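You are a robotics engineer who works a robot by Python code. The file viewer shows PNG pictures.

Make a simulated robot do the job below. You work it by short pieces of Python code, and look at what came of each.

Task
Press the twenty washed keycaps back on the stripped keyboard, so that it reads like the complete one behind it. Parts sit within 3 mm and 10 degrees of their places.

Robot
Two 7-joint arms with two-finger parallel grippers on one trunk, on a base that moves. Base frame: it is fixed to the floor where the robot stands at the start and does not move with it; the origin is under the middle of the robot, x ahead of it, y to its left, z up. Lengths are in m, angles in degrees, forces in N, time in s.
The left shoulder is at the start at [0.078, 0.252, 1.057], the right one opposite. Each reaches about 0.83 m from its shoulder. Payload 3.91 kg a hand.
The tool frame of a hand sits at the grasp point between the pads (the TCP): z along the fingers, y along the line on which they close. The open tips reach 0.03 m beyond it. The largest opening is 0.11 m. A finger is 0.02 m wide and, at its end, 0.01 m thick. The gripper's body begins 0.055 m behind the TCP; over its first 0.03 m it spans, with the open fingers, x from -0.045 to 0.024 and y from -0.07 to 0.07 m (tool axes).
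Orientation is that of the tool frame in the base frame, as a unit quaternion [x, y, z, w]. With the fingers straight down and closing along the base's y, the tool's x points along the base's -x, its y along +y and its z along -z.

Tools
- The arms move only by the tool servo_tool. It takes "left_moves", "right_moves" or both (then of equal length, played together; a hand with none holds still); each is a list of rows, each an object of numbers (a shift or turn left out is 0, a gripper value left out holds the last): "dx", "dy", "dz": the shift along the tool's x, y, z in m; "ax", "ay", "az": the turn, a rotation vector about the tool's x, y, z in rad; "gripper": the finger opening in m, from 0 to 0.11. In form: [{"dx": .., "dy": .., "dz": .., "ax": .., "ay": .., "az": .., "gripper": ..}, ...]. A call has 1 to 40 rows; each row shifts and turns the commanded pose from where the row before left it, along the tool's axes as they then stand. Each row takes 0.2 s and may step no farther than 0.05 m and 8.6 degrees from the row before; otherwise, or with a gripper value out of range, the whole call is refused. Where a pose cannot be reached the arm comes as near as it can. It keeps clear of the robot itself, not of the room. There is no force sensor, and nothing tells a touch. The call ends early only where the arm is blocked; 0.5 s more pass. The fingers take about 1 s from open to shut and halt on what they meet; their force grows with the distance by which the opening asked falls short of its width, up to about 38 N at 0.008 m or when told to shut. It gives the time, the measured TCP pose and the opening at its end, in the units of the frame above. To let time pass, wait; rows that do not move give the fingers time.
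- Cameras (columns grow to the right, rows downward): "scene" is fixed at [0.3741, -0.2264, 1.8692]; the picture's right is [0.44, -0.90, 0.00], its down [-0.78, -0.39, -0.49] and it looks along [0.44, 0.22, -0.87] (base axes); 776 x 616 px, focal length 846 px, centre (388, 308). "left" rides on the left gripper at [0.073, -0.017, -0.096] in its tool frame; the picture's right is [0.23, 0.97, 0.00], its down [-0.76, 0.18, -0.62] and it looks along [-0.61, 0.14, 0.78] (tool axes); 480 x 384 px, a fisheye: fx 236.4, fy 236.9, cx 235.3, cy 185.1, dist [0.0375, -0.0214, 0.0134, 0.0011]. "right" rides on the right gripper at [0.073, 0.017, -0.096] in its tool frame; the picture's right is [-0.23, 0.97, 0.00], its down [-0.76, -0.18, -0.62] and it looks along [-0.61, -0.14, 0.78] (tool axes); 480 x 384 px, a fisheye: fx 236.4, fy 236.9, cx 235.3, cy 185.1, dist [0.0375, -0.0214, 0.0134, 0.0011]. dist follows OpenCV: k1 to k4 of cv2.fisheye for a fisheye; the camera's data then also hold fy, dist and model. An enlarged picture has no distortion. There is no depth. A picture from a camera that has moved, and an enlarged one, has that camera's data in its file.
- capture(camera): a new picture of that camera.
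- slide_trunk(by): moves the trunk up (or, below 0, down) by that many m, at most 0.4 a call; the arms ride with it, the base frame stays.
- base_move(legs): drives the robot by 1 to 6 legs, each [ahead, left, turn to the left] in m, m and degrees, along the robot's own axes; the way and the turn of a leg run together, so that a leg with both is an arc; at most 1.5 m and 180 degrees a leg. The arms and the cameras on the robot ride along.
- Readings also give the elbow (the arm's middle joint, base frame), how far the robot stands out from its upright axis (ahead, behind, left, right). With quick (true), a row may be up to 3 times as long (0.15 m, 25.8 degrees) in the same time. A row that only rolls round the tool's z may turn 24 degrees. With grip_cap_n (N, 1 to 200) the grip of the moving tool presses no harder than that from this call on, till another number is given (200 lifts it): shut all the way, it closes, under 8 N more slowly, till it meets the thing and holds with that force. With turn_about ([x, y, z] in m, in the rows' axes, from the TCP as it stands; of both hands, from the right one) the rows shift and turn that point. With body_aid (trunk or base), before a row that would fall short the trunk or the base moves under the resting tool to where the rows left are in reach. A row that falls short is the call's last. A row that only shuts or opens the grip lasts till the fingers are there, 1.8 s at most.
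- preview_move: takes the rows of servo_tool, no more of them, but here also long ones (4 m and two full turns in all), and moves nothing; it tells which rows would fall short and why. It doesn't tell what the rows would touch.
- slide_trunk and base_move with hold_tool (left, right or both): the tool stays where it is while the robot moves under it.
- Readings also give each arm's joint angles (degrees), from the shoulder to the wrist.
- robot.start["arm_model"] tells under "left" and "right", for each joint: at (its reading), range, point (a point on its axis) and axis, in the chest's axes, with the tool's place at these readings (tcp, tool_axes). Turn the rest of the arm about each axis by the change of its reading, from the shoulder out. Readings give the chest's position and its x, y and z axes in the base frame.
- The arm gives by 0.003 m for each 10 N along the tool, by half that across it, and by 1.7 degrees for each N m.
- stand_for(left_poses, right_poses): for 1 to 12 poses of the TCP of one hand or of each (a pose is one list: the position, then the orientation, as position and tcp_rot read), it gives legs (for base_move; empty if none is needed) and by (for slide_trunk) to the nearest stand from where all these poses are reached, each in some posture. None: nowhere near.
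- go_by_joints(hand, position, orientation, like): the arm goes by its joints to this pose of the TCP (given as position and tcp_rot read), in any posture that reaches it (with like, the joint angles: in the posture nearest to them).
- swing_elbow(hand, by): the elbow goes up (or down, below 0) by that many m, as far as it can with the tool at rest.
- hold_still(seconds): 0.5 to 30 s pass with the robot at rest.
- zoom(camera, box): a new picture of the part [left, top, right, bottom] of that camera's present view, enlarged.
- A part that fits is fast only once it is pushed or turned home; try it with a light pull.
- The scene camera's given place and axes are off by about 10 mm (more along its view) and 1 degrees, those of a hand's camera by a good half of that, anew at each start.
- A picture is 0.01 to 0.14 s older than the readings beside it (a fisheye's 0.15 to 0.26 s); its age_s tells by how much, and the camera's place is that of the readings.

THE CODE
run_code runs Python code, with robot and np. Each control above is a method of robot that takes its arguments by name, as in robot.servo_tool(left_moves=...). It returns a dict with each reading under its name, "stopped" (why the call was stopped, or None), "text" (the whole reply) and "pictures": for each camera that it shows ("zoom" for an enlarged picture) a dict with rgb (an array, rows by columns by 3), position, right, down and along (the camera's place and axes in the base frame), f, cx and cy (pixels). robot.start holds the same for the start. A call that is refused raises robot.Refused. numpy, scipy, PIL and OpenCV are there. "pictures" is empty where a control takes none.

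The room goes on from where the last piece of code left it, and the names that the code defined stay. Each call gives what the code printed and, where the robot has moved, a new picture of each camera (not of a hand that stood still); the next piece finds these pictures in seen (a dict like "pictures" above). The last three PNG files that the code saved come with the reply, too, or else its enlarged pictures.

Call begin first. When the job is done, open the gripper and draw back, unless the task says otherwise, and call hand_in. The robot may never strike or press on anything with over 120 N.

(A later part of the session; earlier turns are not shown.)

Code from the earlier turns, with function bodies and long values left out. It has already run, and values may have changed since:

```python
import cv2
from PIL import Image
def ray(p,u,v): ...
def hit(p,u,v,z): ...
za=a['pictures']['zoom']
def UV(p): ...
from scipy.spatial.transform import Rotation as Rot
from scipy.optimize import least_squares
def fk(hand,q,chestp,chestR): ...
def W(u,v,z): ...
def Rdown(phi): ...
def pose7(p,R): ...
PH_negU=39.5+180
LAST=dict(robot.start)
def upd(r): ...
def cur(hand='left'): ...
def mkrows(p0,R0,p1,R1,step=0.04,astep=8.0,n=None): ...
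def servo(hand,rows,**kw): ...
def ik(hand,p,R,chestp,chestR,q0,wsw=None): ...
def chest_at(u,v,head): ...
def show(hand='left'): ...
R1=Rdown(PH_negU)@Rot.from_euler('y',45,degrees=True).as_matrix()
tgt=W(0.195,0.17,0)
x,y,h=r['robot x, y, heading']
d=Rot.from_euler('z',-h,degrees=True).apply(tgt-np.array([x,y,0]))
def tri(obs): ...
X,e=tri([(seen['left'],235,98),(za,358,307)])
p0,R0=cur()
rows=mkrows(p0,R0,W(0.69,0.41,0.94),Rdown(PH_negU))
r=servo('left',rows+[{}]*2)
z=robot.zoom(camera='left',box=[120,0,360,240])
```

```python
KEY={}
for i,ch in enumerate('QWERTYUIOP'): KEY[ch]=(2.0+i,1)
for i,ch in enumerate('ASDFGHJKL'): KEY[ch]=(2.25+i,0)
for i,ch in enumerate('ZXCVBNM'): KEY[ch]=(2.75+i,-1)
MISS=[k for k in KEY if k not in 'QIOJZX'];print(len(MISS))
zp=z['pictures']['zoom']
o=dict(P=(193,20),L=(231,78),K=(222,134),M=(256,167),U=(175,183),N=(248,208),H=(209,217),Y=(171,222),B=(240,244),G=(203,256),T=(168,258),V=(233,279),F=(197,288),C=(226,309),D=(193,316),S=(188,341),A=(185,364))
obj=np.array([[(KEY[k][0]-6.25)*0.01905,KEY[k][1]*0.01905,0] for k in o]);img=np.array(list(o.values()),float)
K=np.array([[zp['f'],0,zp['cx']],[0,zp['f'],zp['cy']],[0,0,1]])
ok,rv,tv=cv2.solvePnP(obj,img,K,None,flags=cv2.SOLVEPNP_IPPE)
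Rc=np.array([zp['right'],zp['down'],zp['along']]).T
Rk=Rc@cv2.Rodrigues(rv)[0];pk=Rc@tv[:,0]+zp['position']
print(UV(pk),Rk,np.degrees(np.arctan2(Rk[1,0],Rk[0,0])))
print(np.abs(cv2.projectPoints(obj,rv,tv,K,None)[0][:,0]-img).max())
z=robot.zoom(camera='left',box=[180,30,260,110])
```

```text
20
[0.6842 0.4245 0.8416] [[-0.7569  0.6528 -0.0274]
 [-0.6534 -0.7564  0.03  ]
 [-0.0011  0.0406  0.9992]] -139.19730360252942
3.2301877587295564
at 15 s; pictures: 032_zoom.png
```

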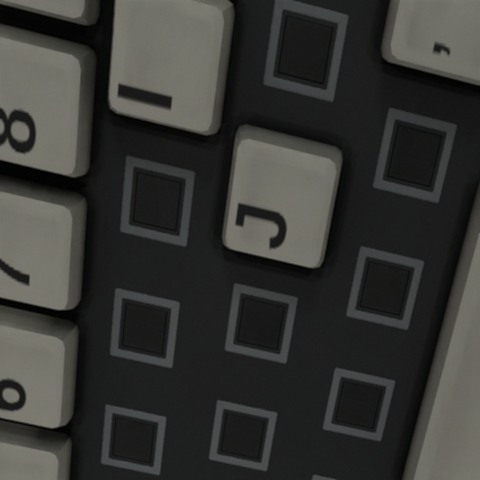

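```python
def goto(p,R,hand='left',grip=None,step=0.04,astep=8.0,rest=1,**kw):
    p0,R0=cur(hand)
    rows=mkrows(p0,R0,np.array(p,float),R,step,astep)
    if grip is not None: rows[0]['gripper']=float(grip)
    rows+=[{}]*rest
    while rows:
        r=servo(hand,rows[:40],**kw);rows=rows[40:]
        if r.get('stopped'): break
    return r
def zoomL(box):
    r=robot.zoom(camera='left',box=[int(b) for b in box]);upd(r);p=dict(r['pictures']['zoom']);p['rd']={k:v for k,v in LAST.items() if k.startswith('left') or k.startswith('chest') or k=='t'};return p
def Rtilt(phi,ay=0,ax=0): return Rdown(phi)@Rot.from_euler('yx',[ay,ax],degrees=True).as_matrix()
VIEWS=[]
def grab():
    VIEWS.append([zoomL([140,0,330,190]),zoomL([0,0,230,230]),zoomL([240,0,470,230])])
for (u,v,zz,phi,ay,ax) in [(0.69,0.42,0.94,219.5,0,0),(0.73,0.42,0.92,219.5,0,0),(0.66,0.40,0.92,219.5,0,0),(0.70,0.45,0.97,219.5,0,0),(0.68,0.42,0.93,219.5,20,0),(0.70,0.42,0.94,219.5,-15,0),(0.70,0.42,0.94,265,0,0),(0.70,0.42,0.93,309.5,0,0),(0.70,0.42,0.93,175,0,0),(0.70,0.42,0.93,219.5,0,0)]:
    r=goto(W(u,v,zz),Rtilt(phi,ay,ax),grip=0.09);show()
    if r.get('stopped'):break
    grab()
```

```text
t 15.8 UVz [0.6894 0.4204 0.9394] phi 219.62 zaxis [ 0.0024  0.0051 -1.    ] open 0.0901 q [134.4, 91.7, -88.4, 128.2, -82.0, 101.2, -65.3] elbow [0.7878 0.1376 1.0659]
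t 16.7 UVz [0.7315 0.4182 0.9171] phi 219.41 zaxis [-0.0051  0.0024 -1.    ] open 0.0901 q [131.3, 94.5, -89.6, 122.4, -85.4, 98.4, -74.3] elbow [0.7846 0.1175 1.0605]
t 17.7 UVz [0.6574 0.4013 0.9201] phi 219.41 zaxis [ 0.0046 -0.0069 -1.    ] open 0.0901 q [130.2, 94.1, -86.9, 136.0, -82.6, 97.7, -60.1] elbow [0.7848 0.1233 1.0658]
t 18.9 UVz [0.702  0.4515 0.9709] phi 219.52 zaxis [-0.0007  0.0019 -1.    ] open 0.0901 q [132.2, 85.8, -81.7, 119.9, -79.9, 105.4, -67.0] elbow [0.7911 0.1694 1.0736]
t 19.8 UVz [0.6803 0.4175 0.9306] phi 219.34 zaxis [-0.2628 -0.2238 -0.9385] open 0.0901 q [126.5, 95.4, -84.7, 120.2, -66.0, 93.4, -75.4] elbow [0.7813 0.1137 1.0638]
t 21.3 UVz [0.7    0.4215 0.9381] phi 219.63 zaxis [ 0.2034  0.1723 -0.9638] open 0.0901 q [125.1, 88.8, -79.8, 133.6, -94.3, 107.6, -60.0] elbow [0.7932 0.1529 1.0665]
t 23.0 UVz [0.6995 0.4186 0.942 ] phi 264.89 zaxis [-0.0098  0.0019 -1.    ] open 0.0901 q [122.6, 92.6, -76.6, 126.3, -81.3, 101.2, -22.5] elbow [0.7852 0.13   1.0663]
t 24.7 UVz [0.7004 0.4199 0.929 ] phi 309.43 zaxis [ 0.001  -0.0027 -1.    ] open 0.0901 q [118.5, 93.1, -74.9, 126.9, -83.1, 98.5, 21.8] elbow [0.7847 0.129  1.0668]
t 28.5 UVz [0.7009 0.4194 0.9299] phi 174.96 zaxis [ 0.0037 -0.0062 -1.    ] open 0.0901 q [111.1, 93.4, -67.5, 126.9, -82.6, 98.4, -112.8] elbow [0.7838 0.1277 1.0705]
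t 30.0 UVz [0.6997 0.4204 0.9307] phi 219.37 zaxis [-0.0007  0.0019 -1.    ] open 0.0901 q [108.5, 92.9, -64.8, 126.7, -82.5, 98.8, -68.1] elbow [0.7854 0.1275 1.0723]
at 30 s; pictures: scene, left, 070_zoom.png, 071_zoom.png, 072_zoom.png
```

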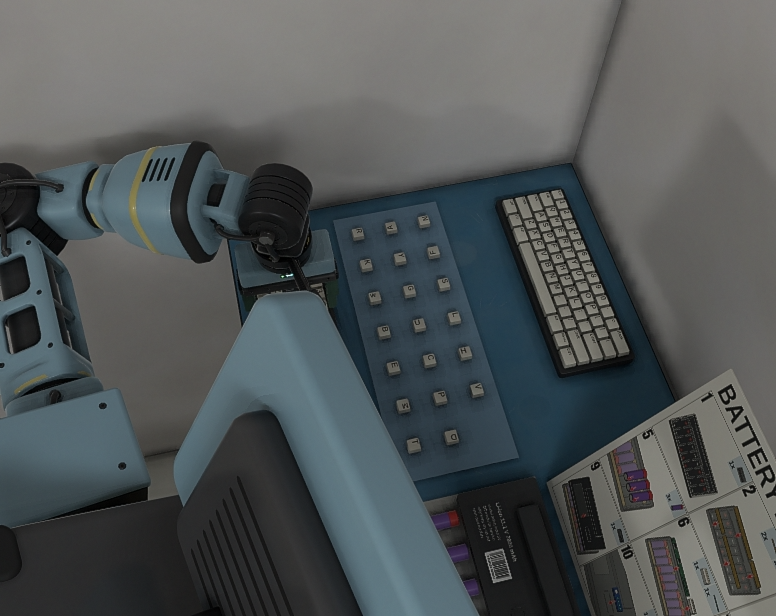

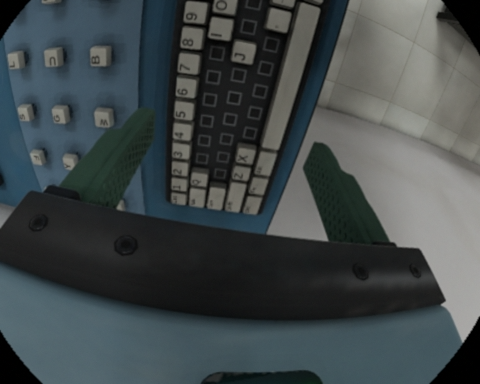

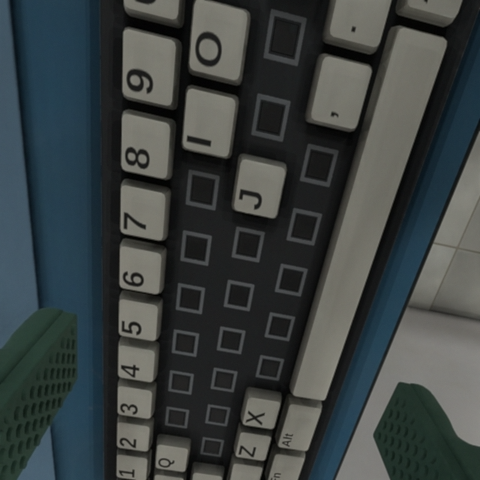

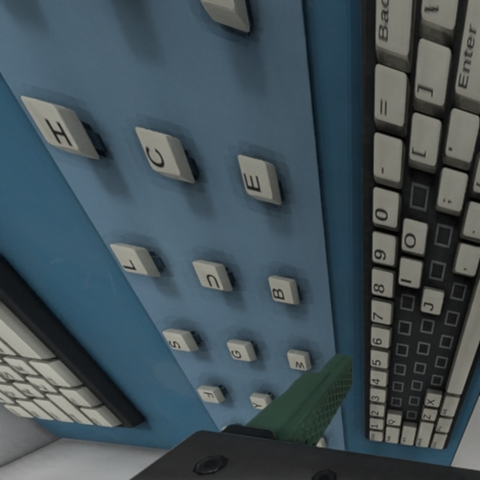

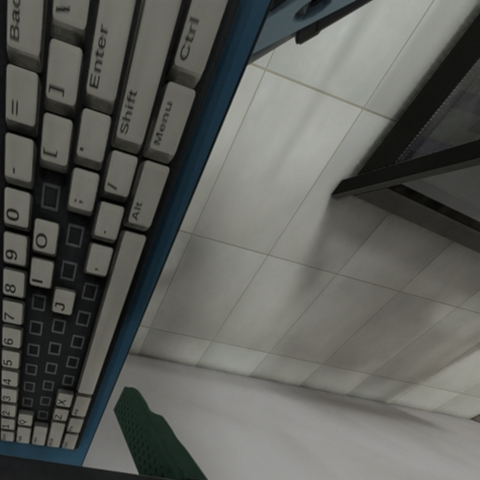

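```python
CAL=dict(dr=np.zeros(3),dt=np.zeros(3))
def cam(p,cal=None):
    cal=cal or CAL
    Rn=np.array([p['right'],p['down'],p['along']]).T
    Rn=Rot.from_matrix(Rn).as_matrix()
    return np.array(p['position'])+Rn@cal['dt'],Rn@Rot.from_rotvec(cal['dr']).as_matrix()
def proj(p,X,oR=None):
    o_,R=oR if oR is not None else cam(p)
    c=(np.asarray(X)-o_)@R
    return np.stack([p['f']*c[...,0]/c[...,2]+p['cx'],p['f']*c[...,1]/c[...,2]+p['cy']],-1)
def unproj(p,uv,zz,oR=None):
    o_,R=oR if oR is not None else cam(p)
    uv=np.asarray(uv,float)
    d=np.stack([(uv[...,0]-p['cx'])/p['f'],(uv[...,1]-p['cy'])/p['f'],np.ones(uv.shape[:-1])],-1)@R.T
    return o_+d*((zz-o_[2])/d[...,2])[...,None]
KB=dict(c=pk.copy(),yaw=np.radians(-139.8),pitch=0.01905)
def kbaxes(kb=None):
    kb=kb or KB
    ex=np.array([np.cos(kb['yaw']),np.sin(kb['yaw']),0]);ey=np.array([-np.sin(kb['yaw']),np.cos(kb['yaw']),0]);return ex,ey
def sock(k,kb=None):
    kb=kb or KB;ex,ey=kbaxes(kb)
    return kb['c']+ex*(KEY[k][0]-6.25)*kb['pitch']+ey*KEY[k][1]*kb['pitch']
def rect(p,c,w,h,res=0.0001,oR=None,axes=None):
    ex,ey=axes if axes is not None else kbaxes()
    nx,ny=int(round(w/res))|1,int(round(h/res))|1
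    gx,gy=np.meshgrid((np.arange(nx)-nx//2)*res,-(np.arange(ny)-ny//2)*res)
    X=c+gx[...,None]*ex+gy[...,None]*ey
    uv=proj(p,X,oR).astype(np.float32)
    return cv2.remap(p['rgb'],uv[...,0],uv[...,1],cv2.INTER_CUBIC,borderMode=cv2.BORDER_CONSTANT),X
ims=[rect(v[0],KB['c']+kbaxes()[0]*0.01,0.20,0.07,0.00025)[0] for v in VIEWS]
Image.fromarray(np.clip(np.vstack([np.hstack(ims[i:i+2]) for i in range(0,10,2)]).astype(float)*1.8,0,255).astype(np.uint8)).save('rect.png')
```

```text
at 30 s; pictures: rect.png
```

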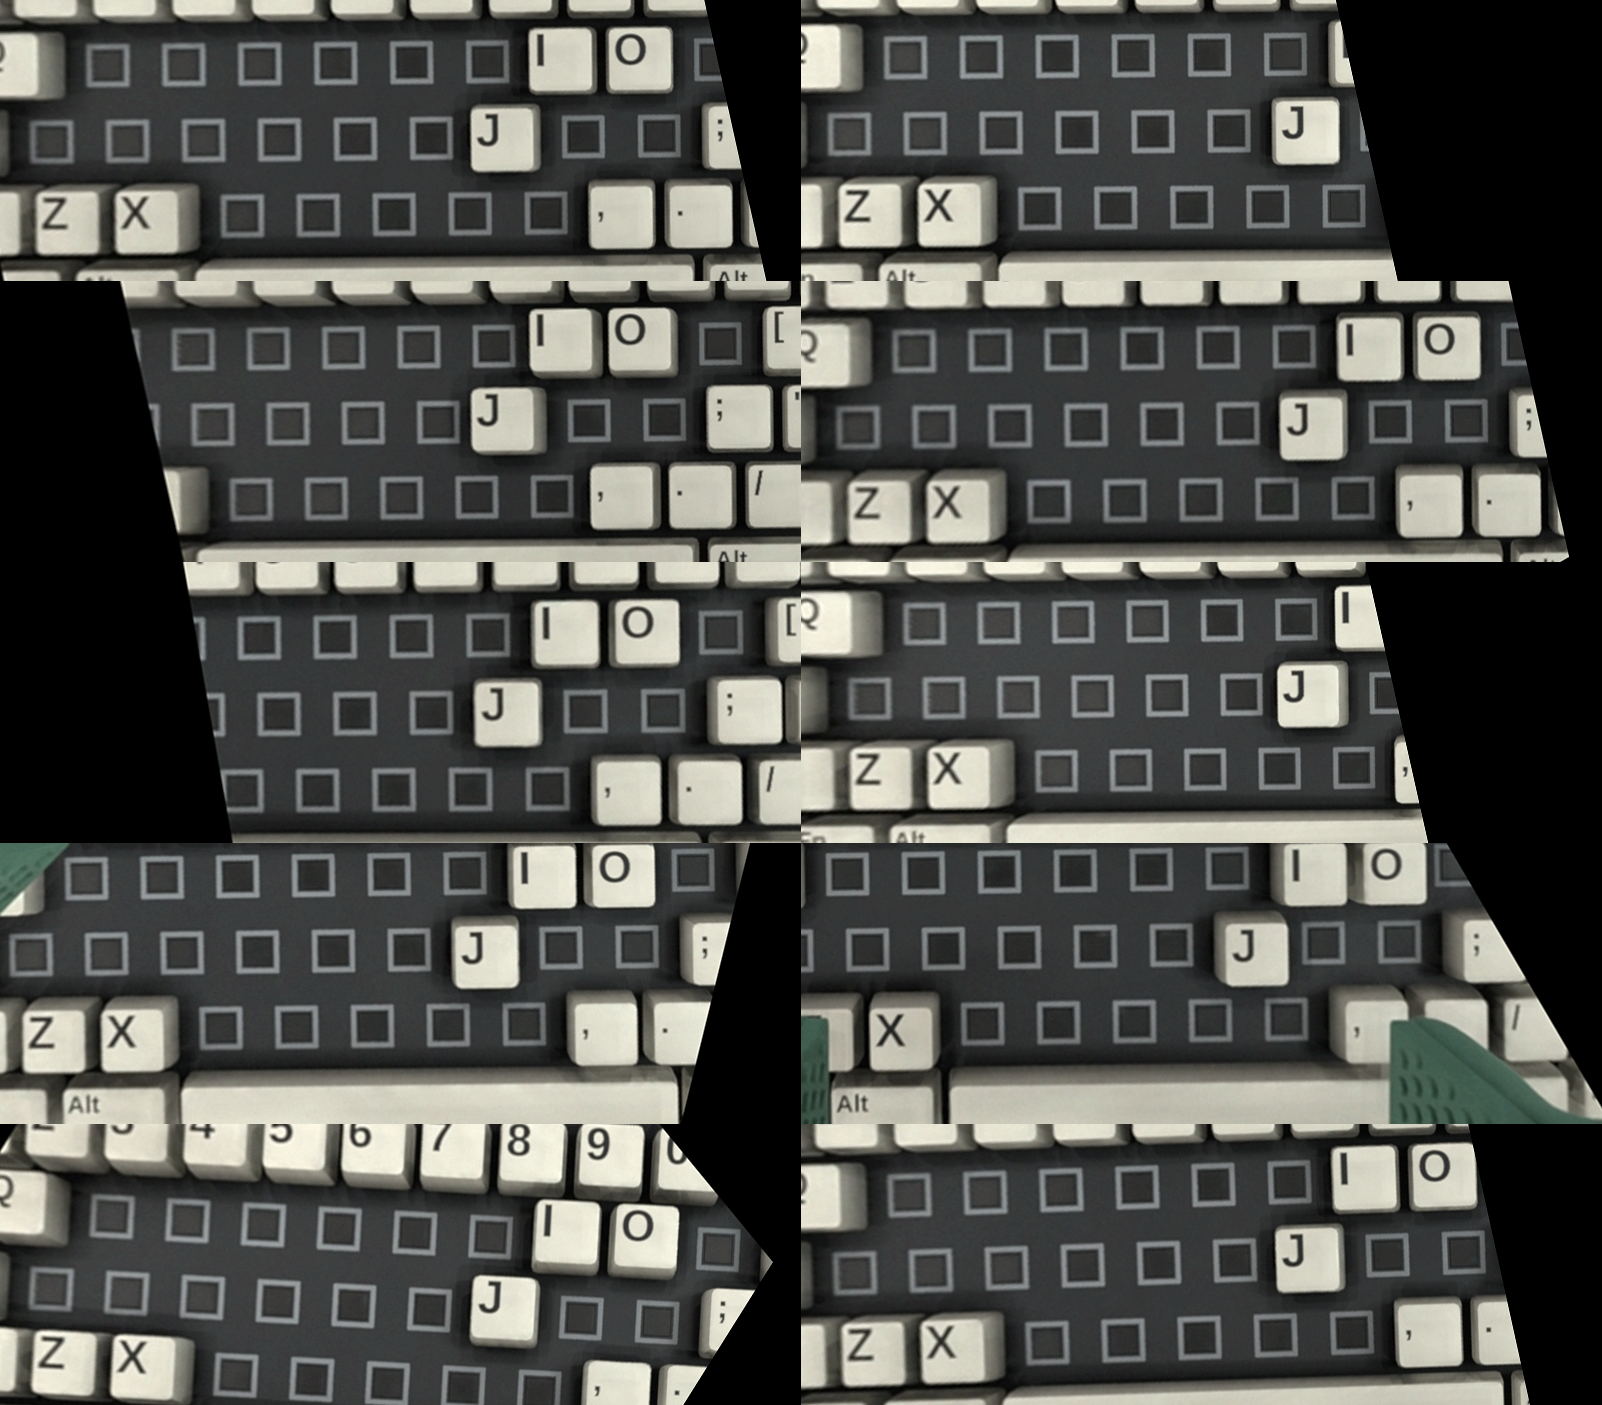

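```python
def hold(s=0.5): return upd(robot.hold_still(seconds=s))
show()
for i in range(3):
    hold(0.5);show()
for i in range(2):
    servo('left',[{}]);show()
for d in (0.001,0.001,0.0005,-0.0005,-0.002):
    servo('left',[dict(dx=d),{},{}]);show()
for d in (0.001,0.001,-0.002):
    servo('left',[dict(dy=d),{},{}]);show()
for d in (0.001,0.001,-0.002):
    servo('left',[dict(dz=d),{},{}]);show()
```

```text
t 30.0 UVz [0.6997 0.4204 0.9307] phi 219.37 zaxis [-0.0007  0.0019 -1.    ] open 0.0901 q [108.5, 92.9, -64.8, 126.7, -82.5, 98.8, -68.1] elbow [0.7854 0.1275 1.0723]
t 30.5 UVz [0.6996 0.4202 0.9305] phi 219.15 zaxis [-0.0032  0.0031 -1.    ] open 0.0901 q [108.5, 92.9, -64.9, 126.7, -82.5, 98.7, -68.3] elbow [0.785  0.1277 1.0726]
t 31.0 UVz [0.6997 0.4202 0.9305] phi 219.15 zaxis [-0.0032  0.0031 -1.    ] open 0.0901 q [108.5, 92.9, -64.9, 126.7, -82.5, 98.7, -68.3] elbow [0.785  0.1277 1.0726]
t 31.5 UVz [0.6997 0.4202 0.9306] phi 219.15 zaxis [-0.0032  0.0031 -1.    ] open 0.0901 q [108.5, 92.9, -64.9, 126.7, -82.5, 98.7, -68.3] elbow [0.785  0.1277 1.0726]
t 31.8 UVz [0.6997 0.4202 0.9306] phi 219.15 zaxis [-0.0032  0.0031 -1.    ] open 0.0901 q [108.5, 92.9, -64.9, 126.7, -82.5, 98.7, -68.3] elbow [0.785  0.1277 1.0726]
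t 32.1 UVz [0.6997 0.4202 0.9306] phi 219.15 zaxis [-0.0032  0.0031 -1.    ] open 0.0901 q [108.5, 92.9, -64.9, 126.7, -82.5, 98.7, -68.3] elbow [0.785  0.1277 1.0726]
t 32.8 UVz [0.6983 0.4201 0.9302] phi 219.15 zaxis [-0.0032  0.0031 -1.    ] open 0.0901 q [108.5, 92.9, -64.8, 126.9, -82.5, 98.7, -68.1] elbow [0.785  0.1277 1.0726]
t 33.5 UVz [0.6973 0.4208 0.9303] phi 219.01 zaxis [-0.0007  0.0019 -1.    ] open 0.0901 q [108.5, 92.9, -64.8, 127.1, -82.5, 98.7, -67.9] elbow [0.7853 0.1264 1.0731]
t 34.2 UVz [0.6973 0.4209 0.9303] phi 219.26 zaxis [-0.0007  0.0019 -1.    ] open 0.0901 q [108.5, 92.9, -64.8, 127.1, -82.5, 98.7, -67.9] elbow [0.7853 0.1264 1.0731]
t 34.9 UVz [0.6973 0.4209 0.9303] phi 219.26 zaxis [-0.0007  0.0019 -1.    ] open 0.0901 q [108.5, 92.9, -64.8, 127.1, -82.5, 98.7, -67.9] elbow [0.7853 0.1264 1.0731]
t 35.6 UVz [0.6986 0.4202 0.9293] phi 219.26 zaxis [-0.0007  0.0019 -1.    ] open 0.0901 q [108.4, 92.9, -64.9, 126.9, -82.6, 98.6, -68.1] elbow [0.7874 0.1288 1.0706]
t 36.3 UVz [0.6996 0.4191 0.9293] phi 219.15 zaxis [-0.0007  0.0019 -1.    ] open 0.0901 q [108.4, 93.3, -64.9, 127.1, -82.5, 98.5, -68.3] elbow [0.7856 0.1252 1.0695]
t 37.0 UVz [0.6996 0.419  0.9311] phi 219.26 zaxis [-0.0007  0.0019 -1.    ] open 0.0901 q [108.4, 93.2, -64.8, 127.1, -82.4, 98.6, -68.3] elbow [0.7856 0.1252 1.0695]
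t 37.8 UVz [0.6993 0.4198 0.9309] phi 219.15 zaxis [-0.0026  0.0012 -1.    ] open 0.0901 q [108.4, 92.9, -64.7, 126.8, -82.5, 98.8, -68.3] elbow [0.7852 0.1305 1.0709]
t 38.5 UVz [0.6991 0.4206 0.9296] phi 219.15 zaxis [-0.0026  0.0012 -1.    ] open 0.0901 q [108.2, 93.0, -64.8, 126.8, -82.6, 98.6, -68.3] elbow [0.7845 0.1323 1.0741]
t 39.2 UVz [0.6993 0.4209 0.9287] phi 219.15 zaxis [-0.0026  0.0012 -1.    ] open 0.0901 q [108.1, 93.0, -64.9, 126.9, -82.7, 98.4, -68.3] elbow [0.7845 0.1323 1.0741]
t 39.9 UVz [0.699  0.4209 0.931 ] phi 219.26 zaxis [-0.0007  0.0019 -1.    ] open 0.0901 q [108.3, 93.0, -64.7, 126.8, -82.6, 98.6, -68.3] elbow [0.7845 0.1323 1.0741]
at 40 s; pictures: scene
```

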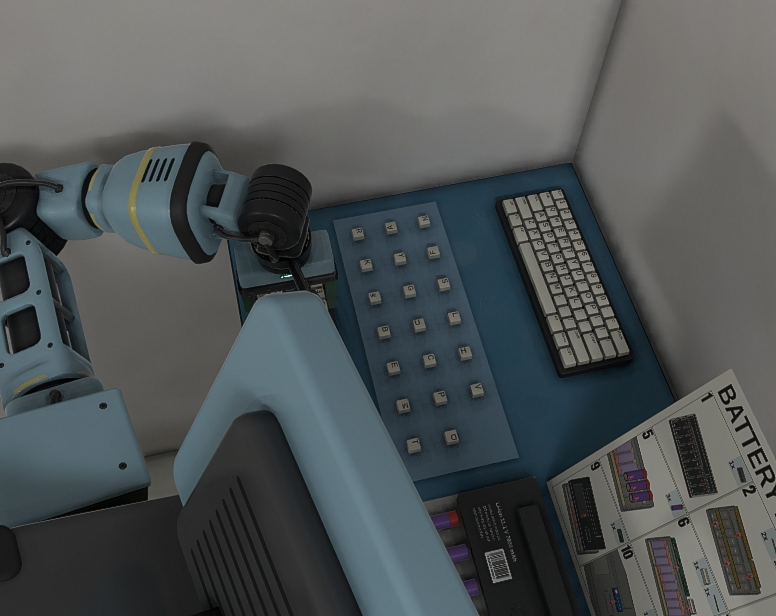

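```python
def frame_tmpl(res,outer=0.0108,inner=0.0080,tot=0.0135):
    n=int(round(tot/res))|1;g=np.abs(np.arange(n)-n//2)*res
    def box(hw):
        c=np.clip((hw-g)/res+0.5,0,1);return np.outer(c,c)
    return cv2.GaussianBlur((box(outer/2)-box(inner/2)).astype(np.float32),(0,0),0.0002/res)
def det_sock(p,keys,oR=None,search=0.007,res=0.0002,thr=0.75):
    T=frame_tmpl(res);out={}
    for k in keys:
        c=sock(k);w=0.0135+2*search
        uv=proj(p,c,oR)
        if not(0<uv[0]<479 and 0<uv[1]<479): continue
        im,X=rect(p,c,w,w,res,oR)
        g=np.minimum(im.astype(np.float32).mean(2),110)
        m=cv2.matchTemplate(g,T,cv2.TM_CCOEFF_NORMED)
        iy,ix=np.unravel_index(m.argmax(),m.shape)
        if m[iy,ix]<thr or iy in(0,m.shape[0]-1) or ix in (0,m.shape[1]-1): continue
        sx=0.5*(m[iy,ix-1]-m[iy,ix+1])/(m[iy,ix-1]-2*m[iy,ix]+m[iy,ix+1]);sy=0.5*(m[iy-1,ix]-m[iy+1,ix])/(m[iy-1,ix]-2*m[iy,ix]+m[iy+1,ix])
        ex,ey=kbaxes()
        P_=c+ex*(ix+sx-(m.shape[1]-1)/2)*res-ey*(iy+sy-(m.shape[0]-1)/2)*res
        out[k]=(proj(p,P_,oR),float(m[iy,ix]))
    return out
CMD={}
def setcmd(hand='left'): CMD[hand]=cur(hand)
setcmd()
def send(rows,hand='left',**kw):
    while rows:
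        part=rows[:40];rows=rows[40:]
        r=servo(hand,part,**kw)
        p,R=CMD[hand]
        for w in part:
            p=p+R@np.array([w.get('dx',0),w.get('dy',0),w.get('dz',0)]);R=R@Rot.from_rotvec([w.get('ax',0),w.get('ay',0),w.get('az',0)]).as_matrix()
        CMD[hand]=(p,R)
        if r.get('stopped'): setcmd(hand);raise RuntimeError('stopped: '+str(r['stopped']))
        if 'short' in r['text']: print(r['text'][:300])
    return r
def goto(p,R=None,hand='left',grip=None,step=0.04,astep=8.0,rest=3,**kw):
    p0,R0=CMD[hand]
    if R is None: R=R0
    rows=mkrows(p0,R0,np.array(p,float),R,step,astep)
    if grip is not None: rows[0]['gripper']=float(grip)
    return send(rows+[{}]*rest,hand,**kw)
def show(hand='left'):
    p,R=cur(hand);x=R[:,0];pc,Rc_=CMD[hand]
    print('t',LAST['t'],'UVz',UV(p),'err mm',np.round(UV(p-pc)*1000,1),'rot',np.round(np.degrees(Rot.from_matrix(Rc_.T@R).as_rotvec()),1),'phi',round(np.degrees(np.arctan2(x[1],x[0]))%360,1),'open',LAST[hand+'_opening'],'q',LAST[hand+'_joint angles'],'elb',np.round(UV(np.array(LAST[hand+'_elbow'])),2))
VIEWS=[]
def grab():
    VIEWS.append(([zoomL([140,0,330,190]),zoomL([0,0,230,230]),zoomL([240,0,470,230])],CMD['left']))
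for (u,v,zz,phi,ay,ax) in [(0.69,0.42,0.94,219.5,0,0),(0.73,0.42,0.90,219.5,0,0),(0.66,0.40,0.91,219.5,0,0),(0.70,0.45,0.98,219.5,0,0),(0.68,0.42,0.93,219.5,25,0),(0.70,0.42,0.94,219.5,-15,0),(0.70,0.42,0.94,265,0,0),(0.70,0.43,0.93,309.5,0,0),(0.68,0.43,0.92,355,0,0),(0.67,0.42,0.92,30,0,0),(0.70,0.42,0.93,280,15,0),(0.70,0.42,0.93,175,0,0),(0.69,0.42,0.92,145,0,0),(0.70,0.42,0.94,219.5,0,15),(0.70,0.42,0.93,219.5,0,0)]:
    r=goto(W(u,v,zz),Rtilt(phi,ay,ax),grip=0.09);hold(0.6);show()
    grab()
```

```text
t 41.4 UVz [0.6909 0.4192 0.9397] err mm [ 0.9 -0.8 -0.3] rot [-0.1 -0.  -0.3] phi 219.8 open 0.0901 q [109.0, 92.3, -63.4, 127.9, -81.3, 100.2, -65.8] elb [0.79 0.13 1.07]
t 43.1 UVz [0.7311 0.4189 0.8998] err mm [ 1.1 -1.1 -0.2] rot [-0.  -0.3 -0.1] phi 219.6 open 0.0901 q [104.1, 95.5, -67.4, 123.1, -86.4, 92.9, -74.3] elb [0.78 0.11 1.07]
t 44.8 UVz [0.6627 0.3986 0.9104] err mm [ 2.7 -1.4  0.4] rot [-0.  -0.3 -0. ] phi 219.5 open 0.0901 q [104.3, 95.3, -64.3, 136.1, -83.5, 94.4, -60.9] elb [0.78 0.12 1.08]
t 46.7 UVz [0.7005 0.4495 0.9812] err mm [ 0.5 -0.5  1.2] rot [-0.  -0.3 -0. ] phi 219.5 open 0.0901 q [109.6, 84.6, -55.9, 119.9, -80.2, 109.3, -65.7] elb [0.79 0.17 1.06]
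t 48.9 UVz [0.6812 0.4212 0.9305] err mm [1.2 1.2 0.5] rot [-0.1 -0.  -0.4] phi 219.9 open 0.0901 q [102.4, 95.9, -62.9, 117.4, -60.4, 90.7, -78.6] elb [0.78 0.12 1.07]
t 51.2 UVz [0.7001 0.4202 0.9403] err mm [0.1 0.2 0.3] rot [-0.4 -0.2 -0.2] phi 219.7 open 0.0901 q [102.6, 88.6, -55.7, 133.3, -93.5, 109.0, -60.1] elb [0.79 0.15 1.06]
t 53.7 UVz [0.7005 0.4205 0.9405] err mm [0.5 0.5 0.5] rot [-0.2 -0.3 -0.2] phi 265.2 open 0.0901 q [100.3, 92.7, -54.0, 126.2, -81.0, 100.7, -22.0] elb [0.79 0.13 1.07]
t 56.2 UVz [0.7014 0.4312 0.9288] err mm [ 1.4  1.2 -1.2] rot [ 0.3  0.3 -0.2] phi 309.7 open 0.0901 q [97.1, 91.3, -52.8, 125.3, -82.9, 99.2, 22.5] elb [0.79 0.14 1.07]
t 58.7 UVz [0.6812 0.43   0.9197] err mm [ 1.2  0.  -0.3] rot [ 0.2  0.1 -0.2] phi 355.2 open 0.0901 q [94.5, 90.1, -51.4, 128.6, -83.5, 98.4, 72.2] elb [0.79 0.15 1.06]
t 61.0 UVz [0.6704 0.4211 0.9203] err mm [0.4 1.1 0.3] rot [ 0.2  0.4 -0. ] phi 30.0 open 0.0901 q [93.0, 91.3, -50.0, 131.4, -82.7, 97.7, 108.9] elb [0.79 0.14 1.07]
t 65.1 UVz [0.7015 0.4209 0.9296] err mm [ 1.5  0.9 -0.4] rot [ 0.  -0.3  0.1] phi 279.9 open 0.0901 q [96.4, 104.6, -56.4, 128.7, -76.0, 78.0, -16.3] elb [0.77 0.07 1.1 ]
t 69.2 UVz [0.7016 0.4212 0.9296] err mm [ 1.6  1.2 -0.4] rot [ 0.   0.1 -0.2] phi 175.2 open 0.0901 q [93.2, 93.6, -48.9, 126.5, -81.5, 98.4, -112.6] elb [0.78 0.13 1.07]
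t 71.3 UVz [0.6903 0.419  0.9191] err mm [ 0.3 -1.  -0.9] rot [-0.1  0.1 -0.1] phi 145.1 open 0.0901 q [91.3, 93.5, -48.8, 128.6, -82.4, 96.7, -140.6] elb [0.79 0.13 1.07]
t 74.6 UVz [0.7008 0.4202 0.9384] err mm [ 0.8  0.2 -1.6] rot [-0.1  0.1 -0.1] phi 219.6 open 0.0901 q [91.5, 106.2, -49.6, 133.0, -81.5, 77.4, -72.0] elb [0.77 0.07 1.11]
t 76.3 UVz [0.6996 0.4204 0.9302] err mm [-0.4  0.4  0.2] rot [-0.1 -0.  -0. ] phi 219.5 open 0.0901 q [87.5, 93.9, -43.0, 126.9, -81.2, 98.2, -68.0] elb [0.79 0.13 1.07]
at 76 s; pictures: scene, 163_zoom.png, 164_zoom.png, 165_zoom.png
```

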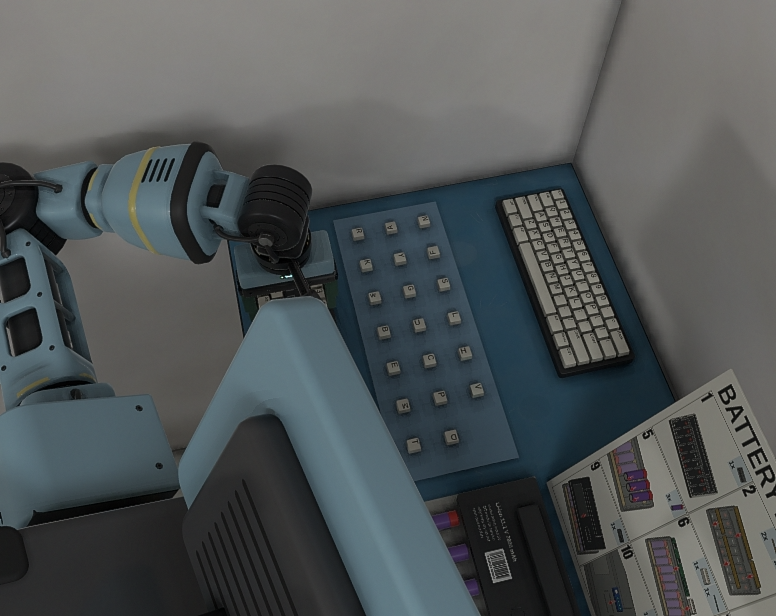

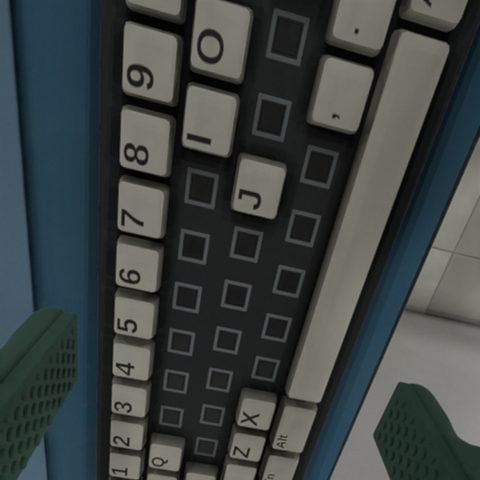

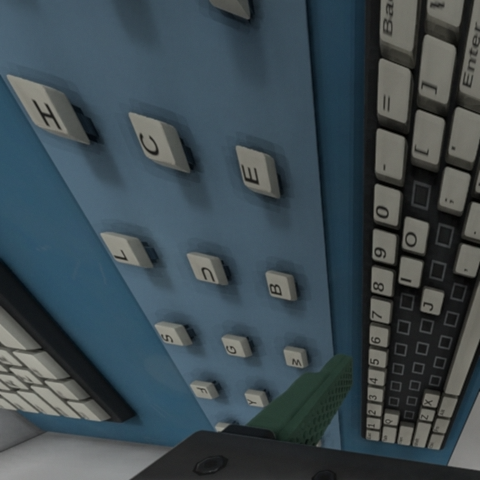

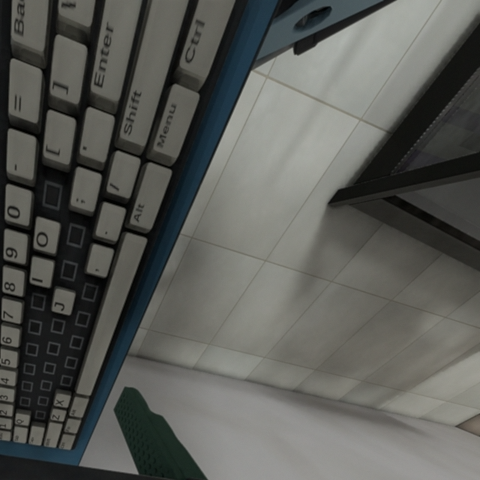

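```python
# nominal mount from readings
Ms=[];ts=[]
for vs,cm in VIEWS:
    p=vs[0];Rt=Rot.from_quat(p['rd']['left_tcp_rot']).as_matrix();Rn=np.array([p['right'],p['down'],p['along']]).T
    Ms.append(Rt.T@Rn);ts.append(Rt.T@(p['position']-np.array(p['rd']['left_position'])))
RM0=Rot.from_matrix(np.array(Ms)).mean().as_matrix();tM0=np.mean(ts,0)
print(RM0.T,tM0,np.std(ts,0),np.degrees(np.std([Rot.from_matrix(RM0.T@m).as_rotvec() for m in Ms],0)))
def toolread(p):
    Rn=Rot.from_matrix(np.array([p['right'],p['down'],p['along']]).T).as_matrix();Rt=Rn@RM0.T
    return np.array(p['position'])-Rt@tM0,Rt
def camfrom(pt,Rt,cal=None):
    cal=cal or CAL
    return pt+Rt@(tM0+RM0@cal['dt']),Rt@RM0@Rot.from_rotvec(cal['dr']).as_matrix()
def collect(search,poses=None):
    OBS=[]
    for i,(vs,cm) in enumerate(VIEWS):
        done=set()
        for p in vs:
            d=det_sock(p,[k for k in MISS if k not in done],oR=None if poses is None else camfrom(*poses[i]),search=search)
            for k,(uv,s) in d.items(): OBS.append((i,p,k,uv));done.add(k)
    return OBS
def bundle(OBS,use='read'):
    n=len(VIEWS);base=[toolread(v[0][0]) if use=='read' else v[1] for v in VIEWS]
    def unpack(x):
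        cal=dict(dr=x[:3],dt=x[3:6]);kb=dict(c=x[6:9],yaw=x[9],pitch=x[10])
        poses=[(base[i][0]+x[11+6*i:14+6*i],base[i][1]@Rot.from_rotvec(x[14+6*i:17+6*i]).as_matrix()) for i in range(n)]
        return cal,kb,poses
    def f(x):
        cal,kb,poses=unpack(x);cs=[camfrom(*q,cal) for q in poses];sk={k:sock(k,kb) for k in MISS}
        e=[(proj(p,sk[k],cs[i])-uv)/0.3 for i,p,k,uv in OBS]
        pr=(x[11:].reshape(n,6)/np.array([.0006]*3+[.003]*3)).ravel()
        return np.concatenate([np.ravel(e),pr])
    x0=np.concatenate([CAL['dr'],CAL['dt'],KB['c'],[KB['yaw'],KB['pitch']],np.zeros(6*n)])
    s=least_squares(f,x0,loss='soft_l1',f_scale=2,x_scale=0.001)
    cal,kb,poses=unpack(s.x);e=s.fun[:2*len(OBS)]*0.3
    cov=np.linalg.inv(s.jac.T@s.jac)
    print(use,'n',len(OBS),'rms px',np.sqrt(np.mean(e**2)),'max',np.abs(e).max(),'dr',np.degrees(cal['dr']),'dt',cal['dt']*1000,'kb',UV(kb['c']),np.degrees(kb['yaw']),kb['pitch'])
    print(' sd',np.sqrt(np.diag(cov))[:11]*1000)
    d=s.x[11:].reshape(n,6);print(' pose resid sd',d[:,:3].std(0)*1000,np.degrees(d[:,3:].std(0)))
    return cal,kb,poses
OBS=collect(0.008);print([sum(o_[0]==i for o_ in OBS) for i in range(len(VIEWS))])
cal,kb,poses=bundle(OBS);CAL.update(cal);KB.update(kb)
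OBS=collect(0.002,poses);print([sum(o_[0]==i for o_ in OBS) for i in range(len(VIEWS))])
cal2,kb2,poses2=bundle(OBS,'cmd')
cal,kb,poses=bundle(OBS);CAL.update(cal);KB.update(kb)
for i in range(len(VIEWS)):
    pc,Rc_=VIEWS[i][1];print(i,np.round(UV(poses[i][0]-pc)*1000,2),np.round(np.degrees(Rot.from_matrix(Rc_.T@poses[i][1]).as_rotvec()),2))
```

```text
[[ 0.2275  0.9738 -0.0002]
 [-0.7611  0.1777 -0.6238]
 [-0.6074  0.1421  0.7816]] [ 0.0722 -0.0165 -0.095 ] [0.0011 0.0008 0.0005] [0.1018 0.0749 0.0431]
[20, 20, 20, 20, 17, 20, 2, 0, 15, 15, 0, 0, 11, 20, 20]
read n 200 rms px 0.8597315489664086 max 7.941075824850003 dr [-0.3763 -0.1697  0.2298] dt [ 0.6692 -4.8285  8.3016] kb [0.6875 0.4244 0.8325] -139.55826654350068 0.019006256895131746
 sd [1.3322 4.4574 5.2932 0.6618 0.8577 1.2175 0.2761 0.4268 1.577  6.5709 0.1522]
 pose resid sd [1.9539 2.5614 1.9819] [0.129  0.0515 0.2642]
[20, 20, 20, 20, 17, 20, 20, 0, 15, 15, 0, 0, 6, 20, 20]
cmd n 213 rms px 0.3365311136608272 max 4.515640900596594 dr [-0.3392 -0.7972  0.8111] dt [ 1.8357 -3.2656  6.9877] kb [0.6865 0.4249 0.8357] -140.50482597827573 0.018897095836146113
 sd [1.3575 4.9289 5.948  0.8309 0.9603 1.2987 0.3988 0.6558 1.654  7.4454 0.1474]
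 pose resid sd [1.9334 3.227  2.1779] [0.0831 0.1221 0.1055]
read n 213 rms px 0.3355792839126642 max 4.486397876795252 dr [-0.3099 -0.3178  0.2279] dt [ 1.0521 -4.6585  8.313 ] kb [0.6874 0.4245 0.8326] -139.62082559062074 0.019002890935477048
 sd [1.2902 4.4268 5.2608 0.6494 0.8541 1.2171 0.2761 0.414  1.5768 6.5712 0.151 ]
 pose resid sd [2.0124 2.7941 2.3852] [0.0727 0.0639 0.0933]
0 [ 1.19 -0.01 -0.78] [-0.05  0.06 -0.1 ]
1 [ 1.4  -0.82 -0.18] [ 0.02 -0.2  -0.06]
2 [ 2.66 -0.49  0.18] [-0.11 -0.24 -0.1 ]
3 [ 1.12 -0.06  0.52] [-0.07 -0.26 -0.07]
4 [ 1.32  1.26 -3.64] [ 0.06 -0.15 -0.37]
5 [-0.86  0.42  2.5 ] [-0.42  0.01 -0.16]
6 [-3.77 -5.07  0.3 ] [-0.18 -0.31 -0.2 ]
7 [ 1.41 -0.05 -1.07] [ 0.2   0.07 -0.23]
8 [ 2.22 -2.68 -0.36] [ 0.32  0.13 -0.18]
9 [ 0.77  3.66 -0.31] [ 0.04  0.26 -0.05]
10 [ 1.02 -0.13 -1.12] [ 0.03 -0.2   0.08]
11 [ 0.19 -0.4   0.03] [-0.08  0.14 -0.25]
12 [  6.51 -10.91   6.9 ] [-0.06  0.25 -0.39]
13 [ 1.07 -0.27 -1.97] [-0.05  0.06  0.  ]
14 [-0.24  0.43 -0.06] [-0.11 -0.15  0.08]
at 76 s; pictures: none, as the robot has not moved
```

```python
def global_shift(p,oR,keys,res=0.0004,srch=0.016):
    ex,ey=kbaxes();c=KB['c']+ex*0.005
    im,X=rect(p,c,0.24,0.11,res,oR)
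    g=np.minimum(im.astype(np.float32).mean(2),110)
    T=frame_tmpl(res);m=cv2.matchTemplate(g,T,cv2.TM_CCOEFF_NORMED);m=np.clip(cv2.dilate(m,np.ones((5,5))),0,1)**3
    n=int(srch/res);acc=np.zeros((2*n+1,2*n+1))
    for k in keys:
        d=sock(k)-c;ix=int(round(d@ex/res))+m.shape[1]//2;iy=int(round(-d@ey/res))+m.shape[0]//2
        acc+=m[iy-n:iy+n+1,ix-n:ix+n+1]
    iy,ix=np.unravel_index(acc.argmax(),acc.shape)
    return (ix-n)*res*ex-(iy-n)*res*ey,acc.max()
CAL.update(dr=np.zeros(3),dt=np.zeros(3));KB.update(c=pk.copy(),yaw=np.radians(-139.8),pitch=0.019)
poses=[]
for vs,cm in VIEWS:
    s,a_=global_shift(vs[0],camfrom(*cm),MISS);print(np.round(UV(s)*1000,1),round(a_,1));poses.append((cm[0]-s,cm[1]))
OBS=collect(0.003,poses);print([sum(o_[0]==i for o_ in OBS) for i in range(len(VIEWS))])
cal,kb,poses=bundle(OBS,'cmd');CAL.update(cal);KB.update(kb)
OBS=collect(0.002,poses);print([sum(o_[0]==i for o_ in OBS) for i in range(len(VIEWS))])
cal2,kb2,poses2=bundle(OBS,'read')
cal,kb,poses=bundle(OBS,'cmd');CAL.update(cal);KB.update(kb)
for i in range(len(VIEWS)):
    pc,Rc_=VIEWS[i][1];print(i,np.round(UV(poses[i][0]-pc)*1000,2),np.round(np.degrees(Rot.from_matrix(Rc_.T@poses[i][1]).as_rotvec()),2))
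```

```text
[0.4 1.2 0. ] 16.3
[0. 2. 0.] 14.4
[-1.6  1.6  0. ] 14.1
[-1.2  1.2  0. ] 15.9
[ 3.2 -0.  -0. ] 9.8
[-2.4  1.6  0. ] 13.3
[6.1 8.3 0. ] 17.4
[14.1  9.   0. ] 16.2
[2.4 4.  0. ] 12.7
[ 3.9 -4.4 -0. ] 11.5
[8.9 6.7 0. ] 13.3
[ 1.5 -8.8 -0. ] 16.4
[  6.2 -12.5  -0. ] 15.4
[ 0.4 -0.8 -0. ] 16.4
[1.2 0.8 0. ] 16.3
[20, 20, 20, 20, 17, 20, 20, 19, 15, 15, 20, 20, 19, 20, 20]
cmd n 285 rms px 0.06463467747644422 max 0.25950809290503685 dr [-0.3522 -0.692   0.6296] dt [2.0331 3.1246 9.7279] kb [0.6933 0.4224 0.8363] -140.26096637172256 0.019057081365178884
 sd [1.1952 4.2801 5.5274 0.5756 0.8792 1.2674 0.5262 0.5411 1.4762 6.8061 0.1537]
 pose resid sd [3.9313 3.4198 0.6391] [0.0907 0.1287 0.1026]
[20, 20, 20, 20, 17, 20, 20, 19, 15, 15, 20, 20, 19, 20, 20]
read n 285 rms px 0.05878403930279214 max 0.2583265108912087 dr [-0.3369 -0.2534  0.1022] dt [ 1.2648  2.2309 11.1219] kb [0.6946 0.422  0.8334] -139.44531055088993 0.019164541020734407
 sd [1.1489 3.8515 4.928  0.5641 0.8923 1.1983 0.5252 0.5446 1.4344 6.0505 0.1387]
 pose resid sd [3.9846 3.2845 0.6365] [0.0687 0.0703 0.0581]
cmd n 285 rms px 0.06295039980392322 max 0.25079323527580755 dr [-0.3563 -0.6798  0.6183] dt [2.0046 3.136  9.7058] kb [0.6933 0.4224 0.8364] -140.24433673138725 0.019056537742418212
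 sd [1.1946 4.2846 5.5328 0.576  0.8785 1.2685 0.5246 0.5395 1.4769 6.8135 0.1538]
 pose resid sd [3.9334 3.4199 0.6451] [0.092  0.1282 0.102 ]
0 [ 0.05 -0.18 -0.32] [-0.06  0.08  0.  ]
1 [ 0.51 -0.51  0.13] [-0.02 -0.12  0.03]
2 [ 1.76 -1.07  0.46] [-0.08 -0.2  -0.01]
3 [ 0.07 -0.1   0.99] [-0.07 -0.11  0.01]
4 [-0.46  0.41 -0.14] [ 0.11 -0.01 -0.17]
5 [-0.72  0.08  1.25] [-0.13  0.05 -0.11]
6 [-1.25 -1.11  0.66] [-0.1  -0.1  -0.11]
7 [-2.31 -1.42 -0.44] [ 0.08 -0.   -0.07]
8 [14.45 -1.29  0.01] [ 0.2   0.18 -0.09]
9 [13.86  0.87  0.1 ] [0.06 0.28 0.04]
10 [-1.37 -1.37 -1.18] [-0.08 -0.14  0.19]
11 [-0.19  2.42 -0.51] [ 0.12 -0.   -0.06]
12 [-1.63  2.41 -0.32] [ 0.01 -0.05  0.09]
13 [-0.15  0.39 -0.91] [0.01 0.17 0.09]
14 [-1.05  0.17  0.35] [-0.03  0.02  0.17]
at 76 s; pictures: none, as the robot has not moved
```

```python
OB2=[o_ for o_ in OBS if o_[0] not in (8,9)]
cal,kb,poses=bundle(OB2,'cmd');CAL.update(cal);KB.update(kb)
OBS=collect(0.004,poses);print([sum(o_[0]==i for o_ in OBS) for i in range(len(VIEWS))])
cal2,kb2,poses2=bundle(OBS,'read')
cal,kb,poses=bundle(OBS,'cmd');CAL.update(cal);KB.update(kb)
for i in range(len(VIEWS)):
    pc,Rc_=VIEWS[i][1];print(i,np.round(UV(poses[i][0]-pc)*1000,2),np.round(np.degrees(Rot.from_matrix(Rc_.T@poses[i][1]).as_rotvec()),2))
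print(camfrom(np.zeros(3),np.eye(3)))
```

```text
cmd n 255 rms px 0.061704425099673874 max 0.24444763089837807 dr [-0.3786 -0.6932  0.6925] dt [ 1.915   4.8704 11.6125] kb [0.6957 0.4218 0.8366] -140.30441477726617 0.018983905040830404
 sd [1.2578 4.2008 5.4309 0.5488 0.7614 1.1809 0.2993 0.3024 1.4445 6.6618 0.1493]
 pose resid sd [0.3667 0.646  0.5169] [0.0763 0.0912 0.1012]
[20, 20, 20, 20, 17, 20, 20, 19, 19, 19, 20, 20, 19, 20, 20]
read n 293 rms px 0.05627638926421577 max 0.2600226577386593 dr [-0.3115 -0.2864  0.1707] dt [ 1.2933  4.297  13.2464] kb [0.6971 0.4212 0.8341] -139.51565202061238 0.019051227271227777
 sd [1.1169 3.8187 4.8541 0.4686 0.7414 1.1224 0.2588 0.2316 1.4052 5.9774 0.1386]
 pose resid sd [0.6808 0.4768 0.5828] [0.0627 0.0489 0.0608]
cmd n 293 rms px 0.06322502003211782 max 0.2726874645072712 dr [-0.3134 -0.7299  0.6915] dt [ 1.9555  5.1183 11.6803] kb [0.6958 0.4219 0.8366] -140.32941391304956 0.018989686342384376
 sd [1.1692 4.0362 5.1718 0.4608 0.731  1.1183 0.2145 0.2176 1.3963 6.3703 0.1405]
 pose resid sd [0.3817 0.6469 0.5165] [0.0873 0.1141 0.1048]
0 [ 0.1  -0.28 -0.42] [-0.07  0.05 -0.  ]
1 [ 0.4  -0.56  0.13] [-0.02 -0.16  0.03]
2 [ 1.92 -1.15  0.43] [-0.08 -0.23 -0.01]
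3 [ 0.07 -0.25  0.73] [-0.09 -0.13  0.  ]
4 [-0.13  0.24  0.71] [ 0.09 -0.04 -0.17]
5 [-0.64  0.02  0.51] [-0.13  0.02 -0.11]
6 [-0.25  0.17  0.52] [ 0.   -0.07 -0.11]
7 [ 0.39  0.3  -0.49] [ 0.17  0.05 -0.05]
8 [-0.   -0.41 -0.01] [ 0.18  0.12 -0.1 ]
9 [-0.1   0.28  0.07] [0.01 0.21 0.05]
10 [ 0.19  0.09 -0.65] [ 0.01 -0.07  0.22]
11 [ 0.18  0.65 -0.59] [ 0.04  0.03 -0.06]
12 [-0.27 -0.2  -0.36] [-0.05  0.04  0.09]
13 [-0.16  0.28 -0.91] [-0.    0.16  0.09]
14 [-1.04  0.07  0.26] [-0.03 -0.    0.16]
(array([ 0.0616, -0.012 , -0.0891]), array([[ 0.2105, -0.7604, -0.6144],
       [ 0.9776,  0.1652,  0.1306],
       [ 0.0022, -0.6281,  0.7781]]))
at 76 s; pictures: none, as the robot has not moved
```

```python
CAL.update(cal2);KB.update(kb2)
def bright(im,g=1.7): return np.clip(im.astype(float)*g,0,255).astype(np.uint8)
def save(name,ims,cols=None,g=1.7):
    cols=cols or len(ims);ims=list(ims)
    while len(ims)%cols: ims.append(np.zeros_like(ims[0]))
    Image.fromarray(bright(np.vstack([np.hstack(ims[i:i+cols]) for i in range(0,len(ims),cols)]),g)).save(name)
def fish(Xt):
    o_,R=camfrom(np.zeros(3),np.eye(3));c=(np.array(Xt,float)-o_)@R
    K=np.array([[236.4,0,235.3],[0,236.9,185.1],[0,0,1]])
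    return cv2.fisheye.distortPoints((c[:2]/c[2]).reshape(1,1,2),K,np.array([0.0375,-0.0214,0.0134,0.0011]))[0,0]
def zoomT(Xt,size=80):
    u,v=fish(Xt);u=int(np.clip(round(u-size/2),0,480-size));v=int(np.clip(round(v-size/2),0,384-size));return zoomL([u,v,u+size,v+size])
TOOL=lambda: camfrom(np.zeros(3),np.eye(3))
goto(W(0.66,0.48,0.93),Rdown(219.5))
FT={}
for op in (0.11,0.06,0.02,0.0):
    send([dict(gripper=op),{},{}]);hold(0.5);o_=LAST['left_opening']
    FT[op]=(o_,[zoomT([0,s*o_/2,0.024]) for s in (-1,1)])
ims=[]
for op,(o_,ps) in FT.items():
    for s,p in zip((-1,1),ps):
        im=bright(p['rgb'],2.0).copy()
        for x in (-0.01,0,0.01):
            for zz in (0.03,0.02):
                uv=proj(p,[x,s*o_/2,zz],TOOL());cv2.circle(im,tuple(int(round(t)) for t in uv),2,(255,0,0),-1)
        ims.append(im)
save('ft1.png',ims[:4],2,1);save('ft2.png',ims[4:],2,1)
print([v[0] for v in FT.values()])
```

```text
[0.1099, 0.0595, 0.0203, 0.0]
at 84 s; pictures: scene, left, ft1.png, ft2.png
```

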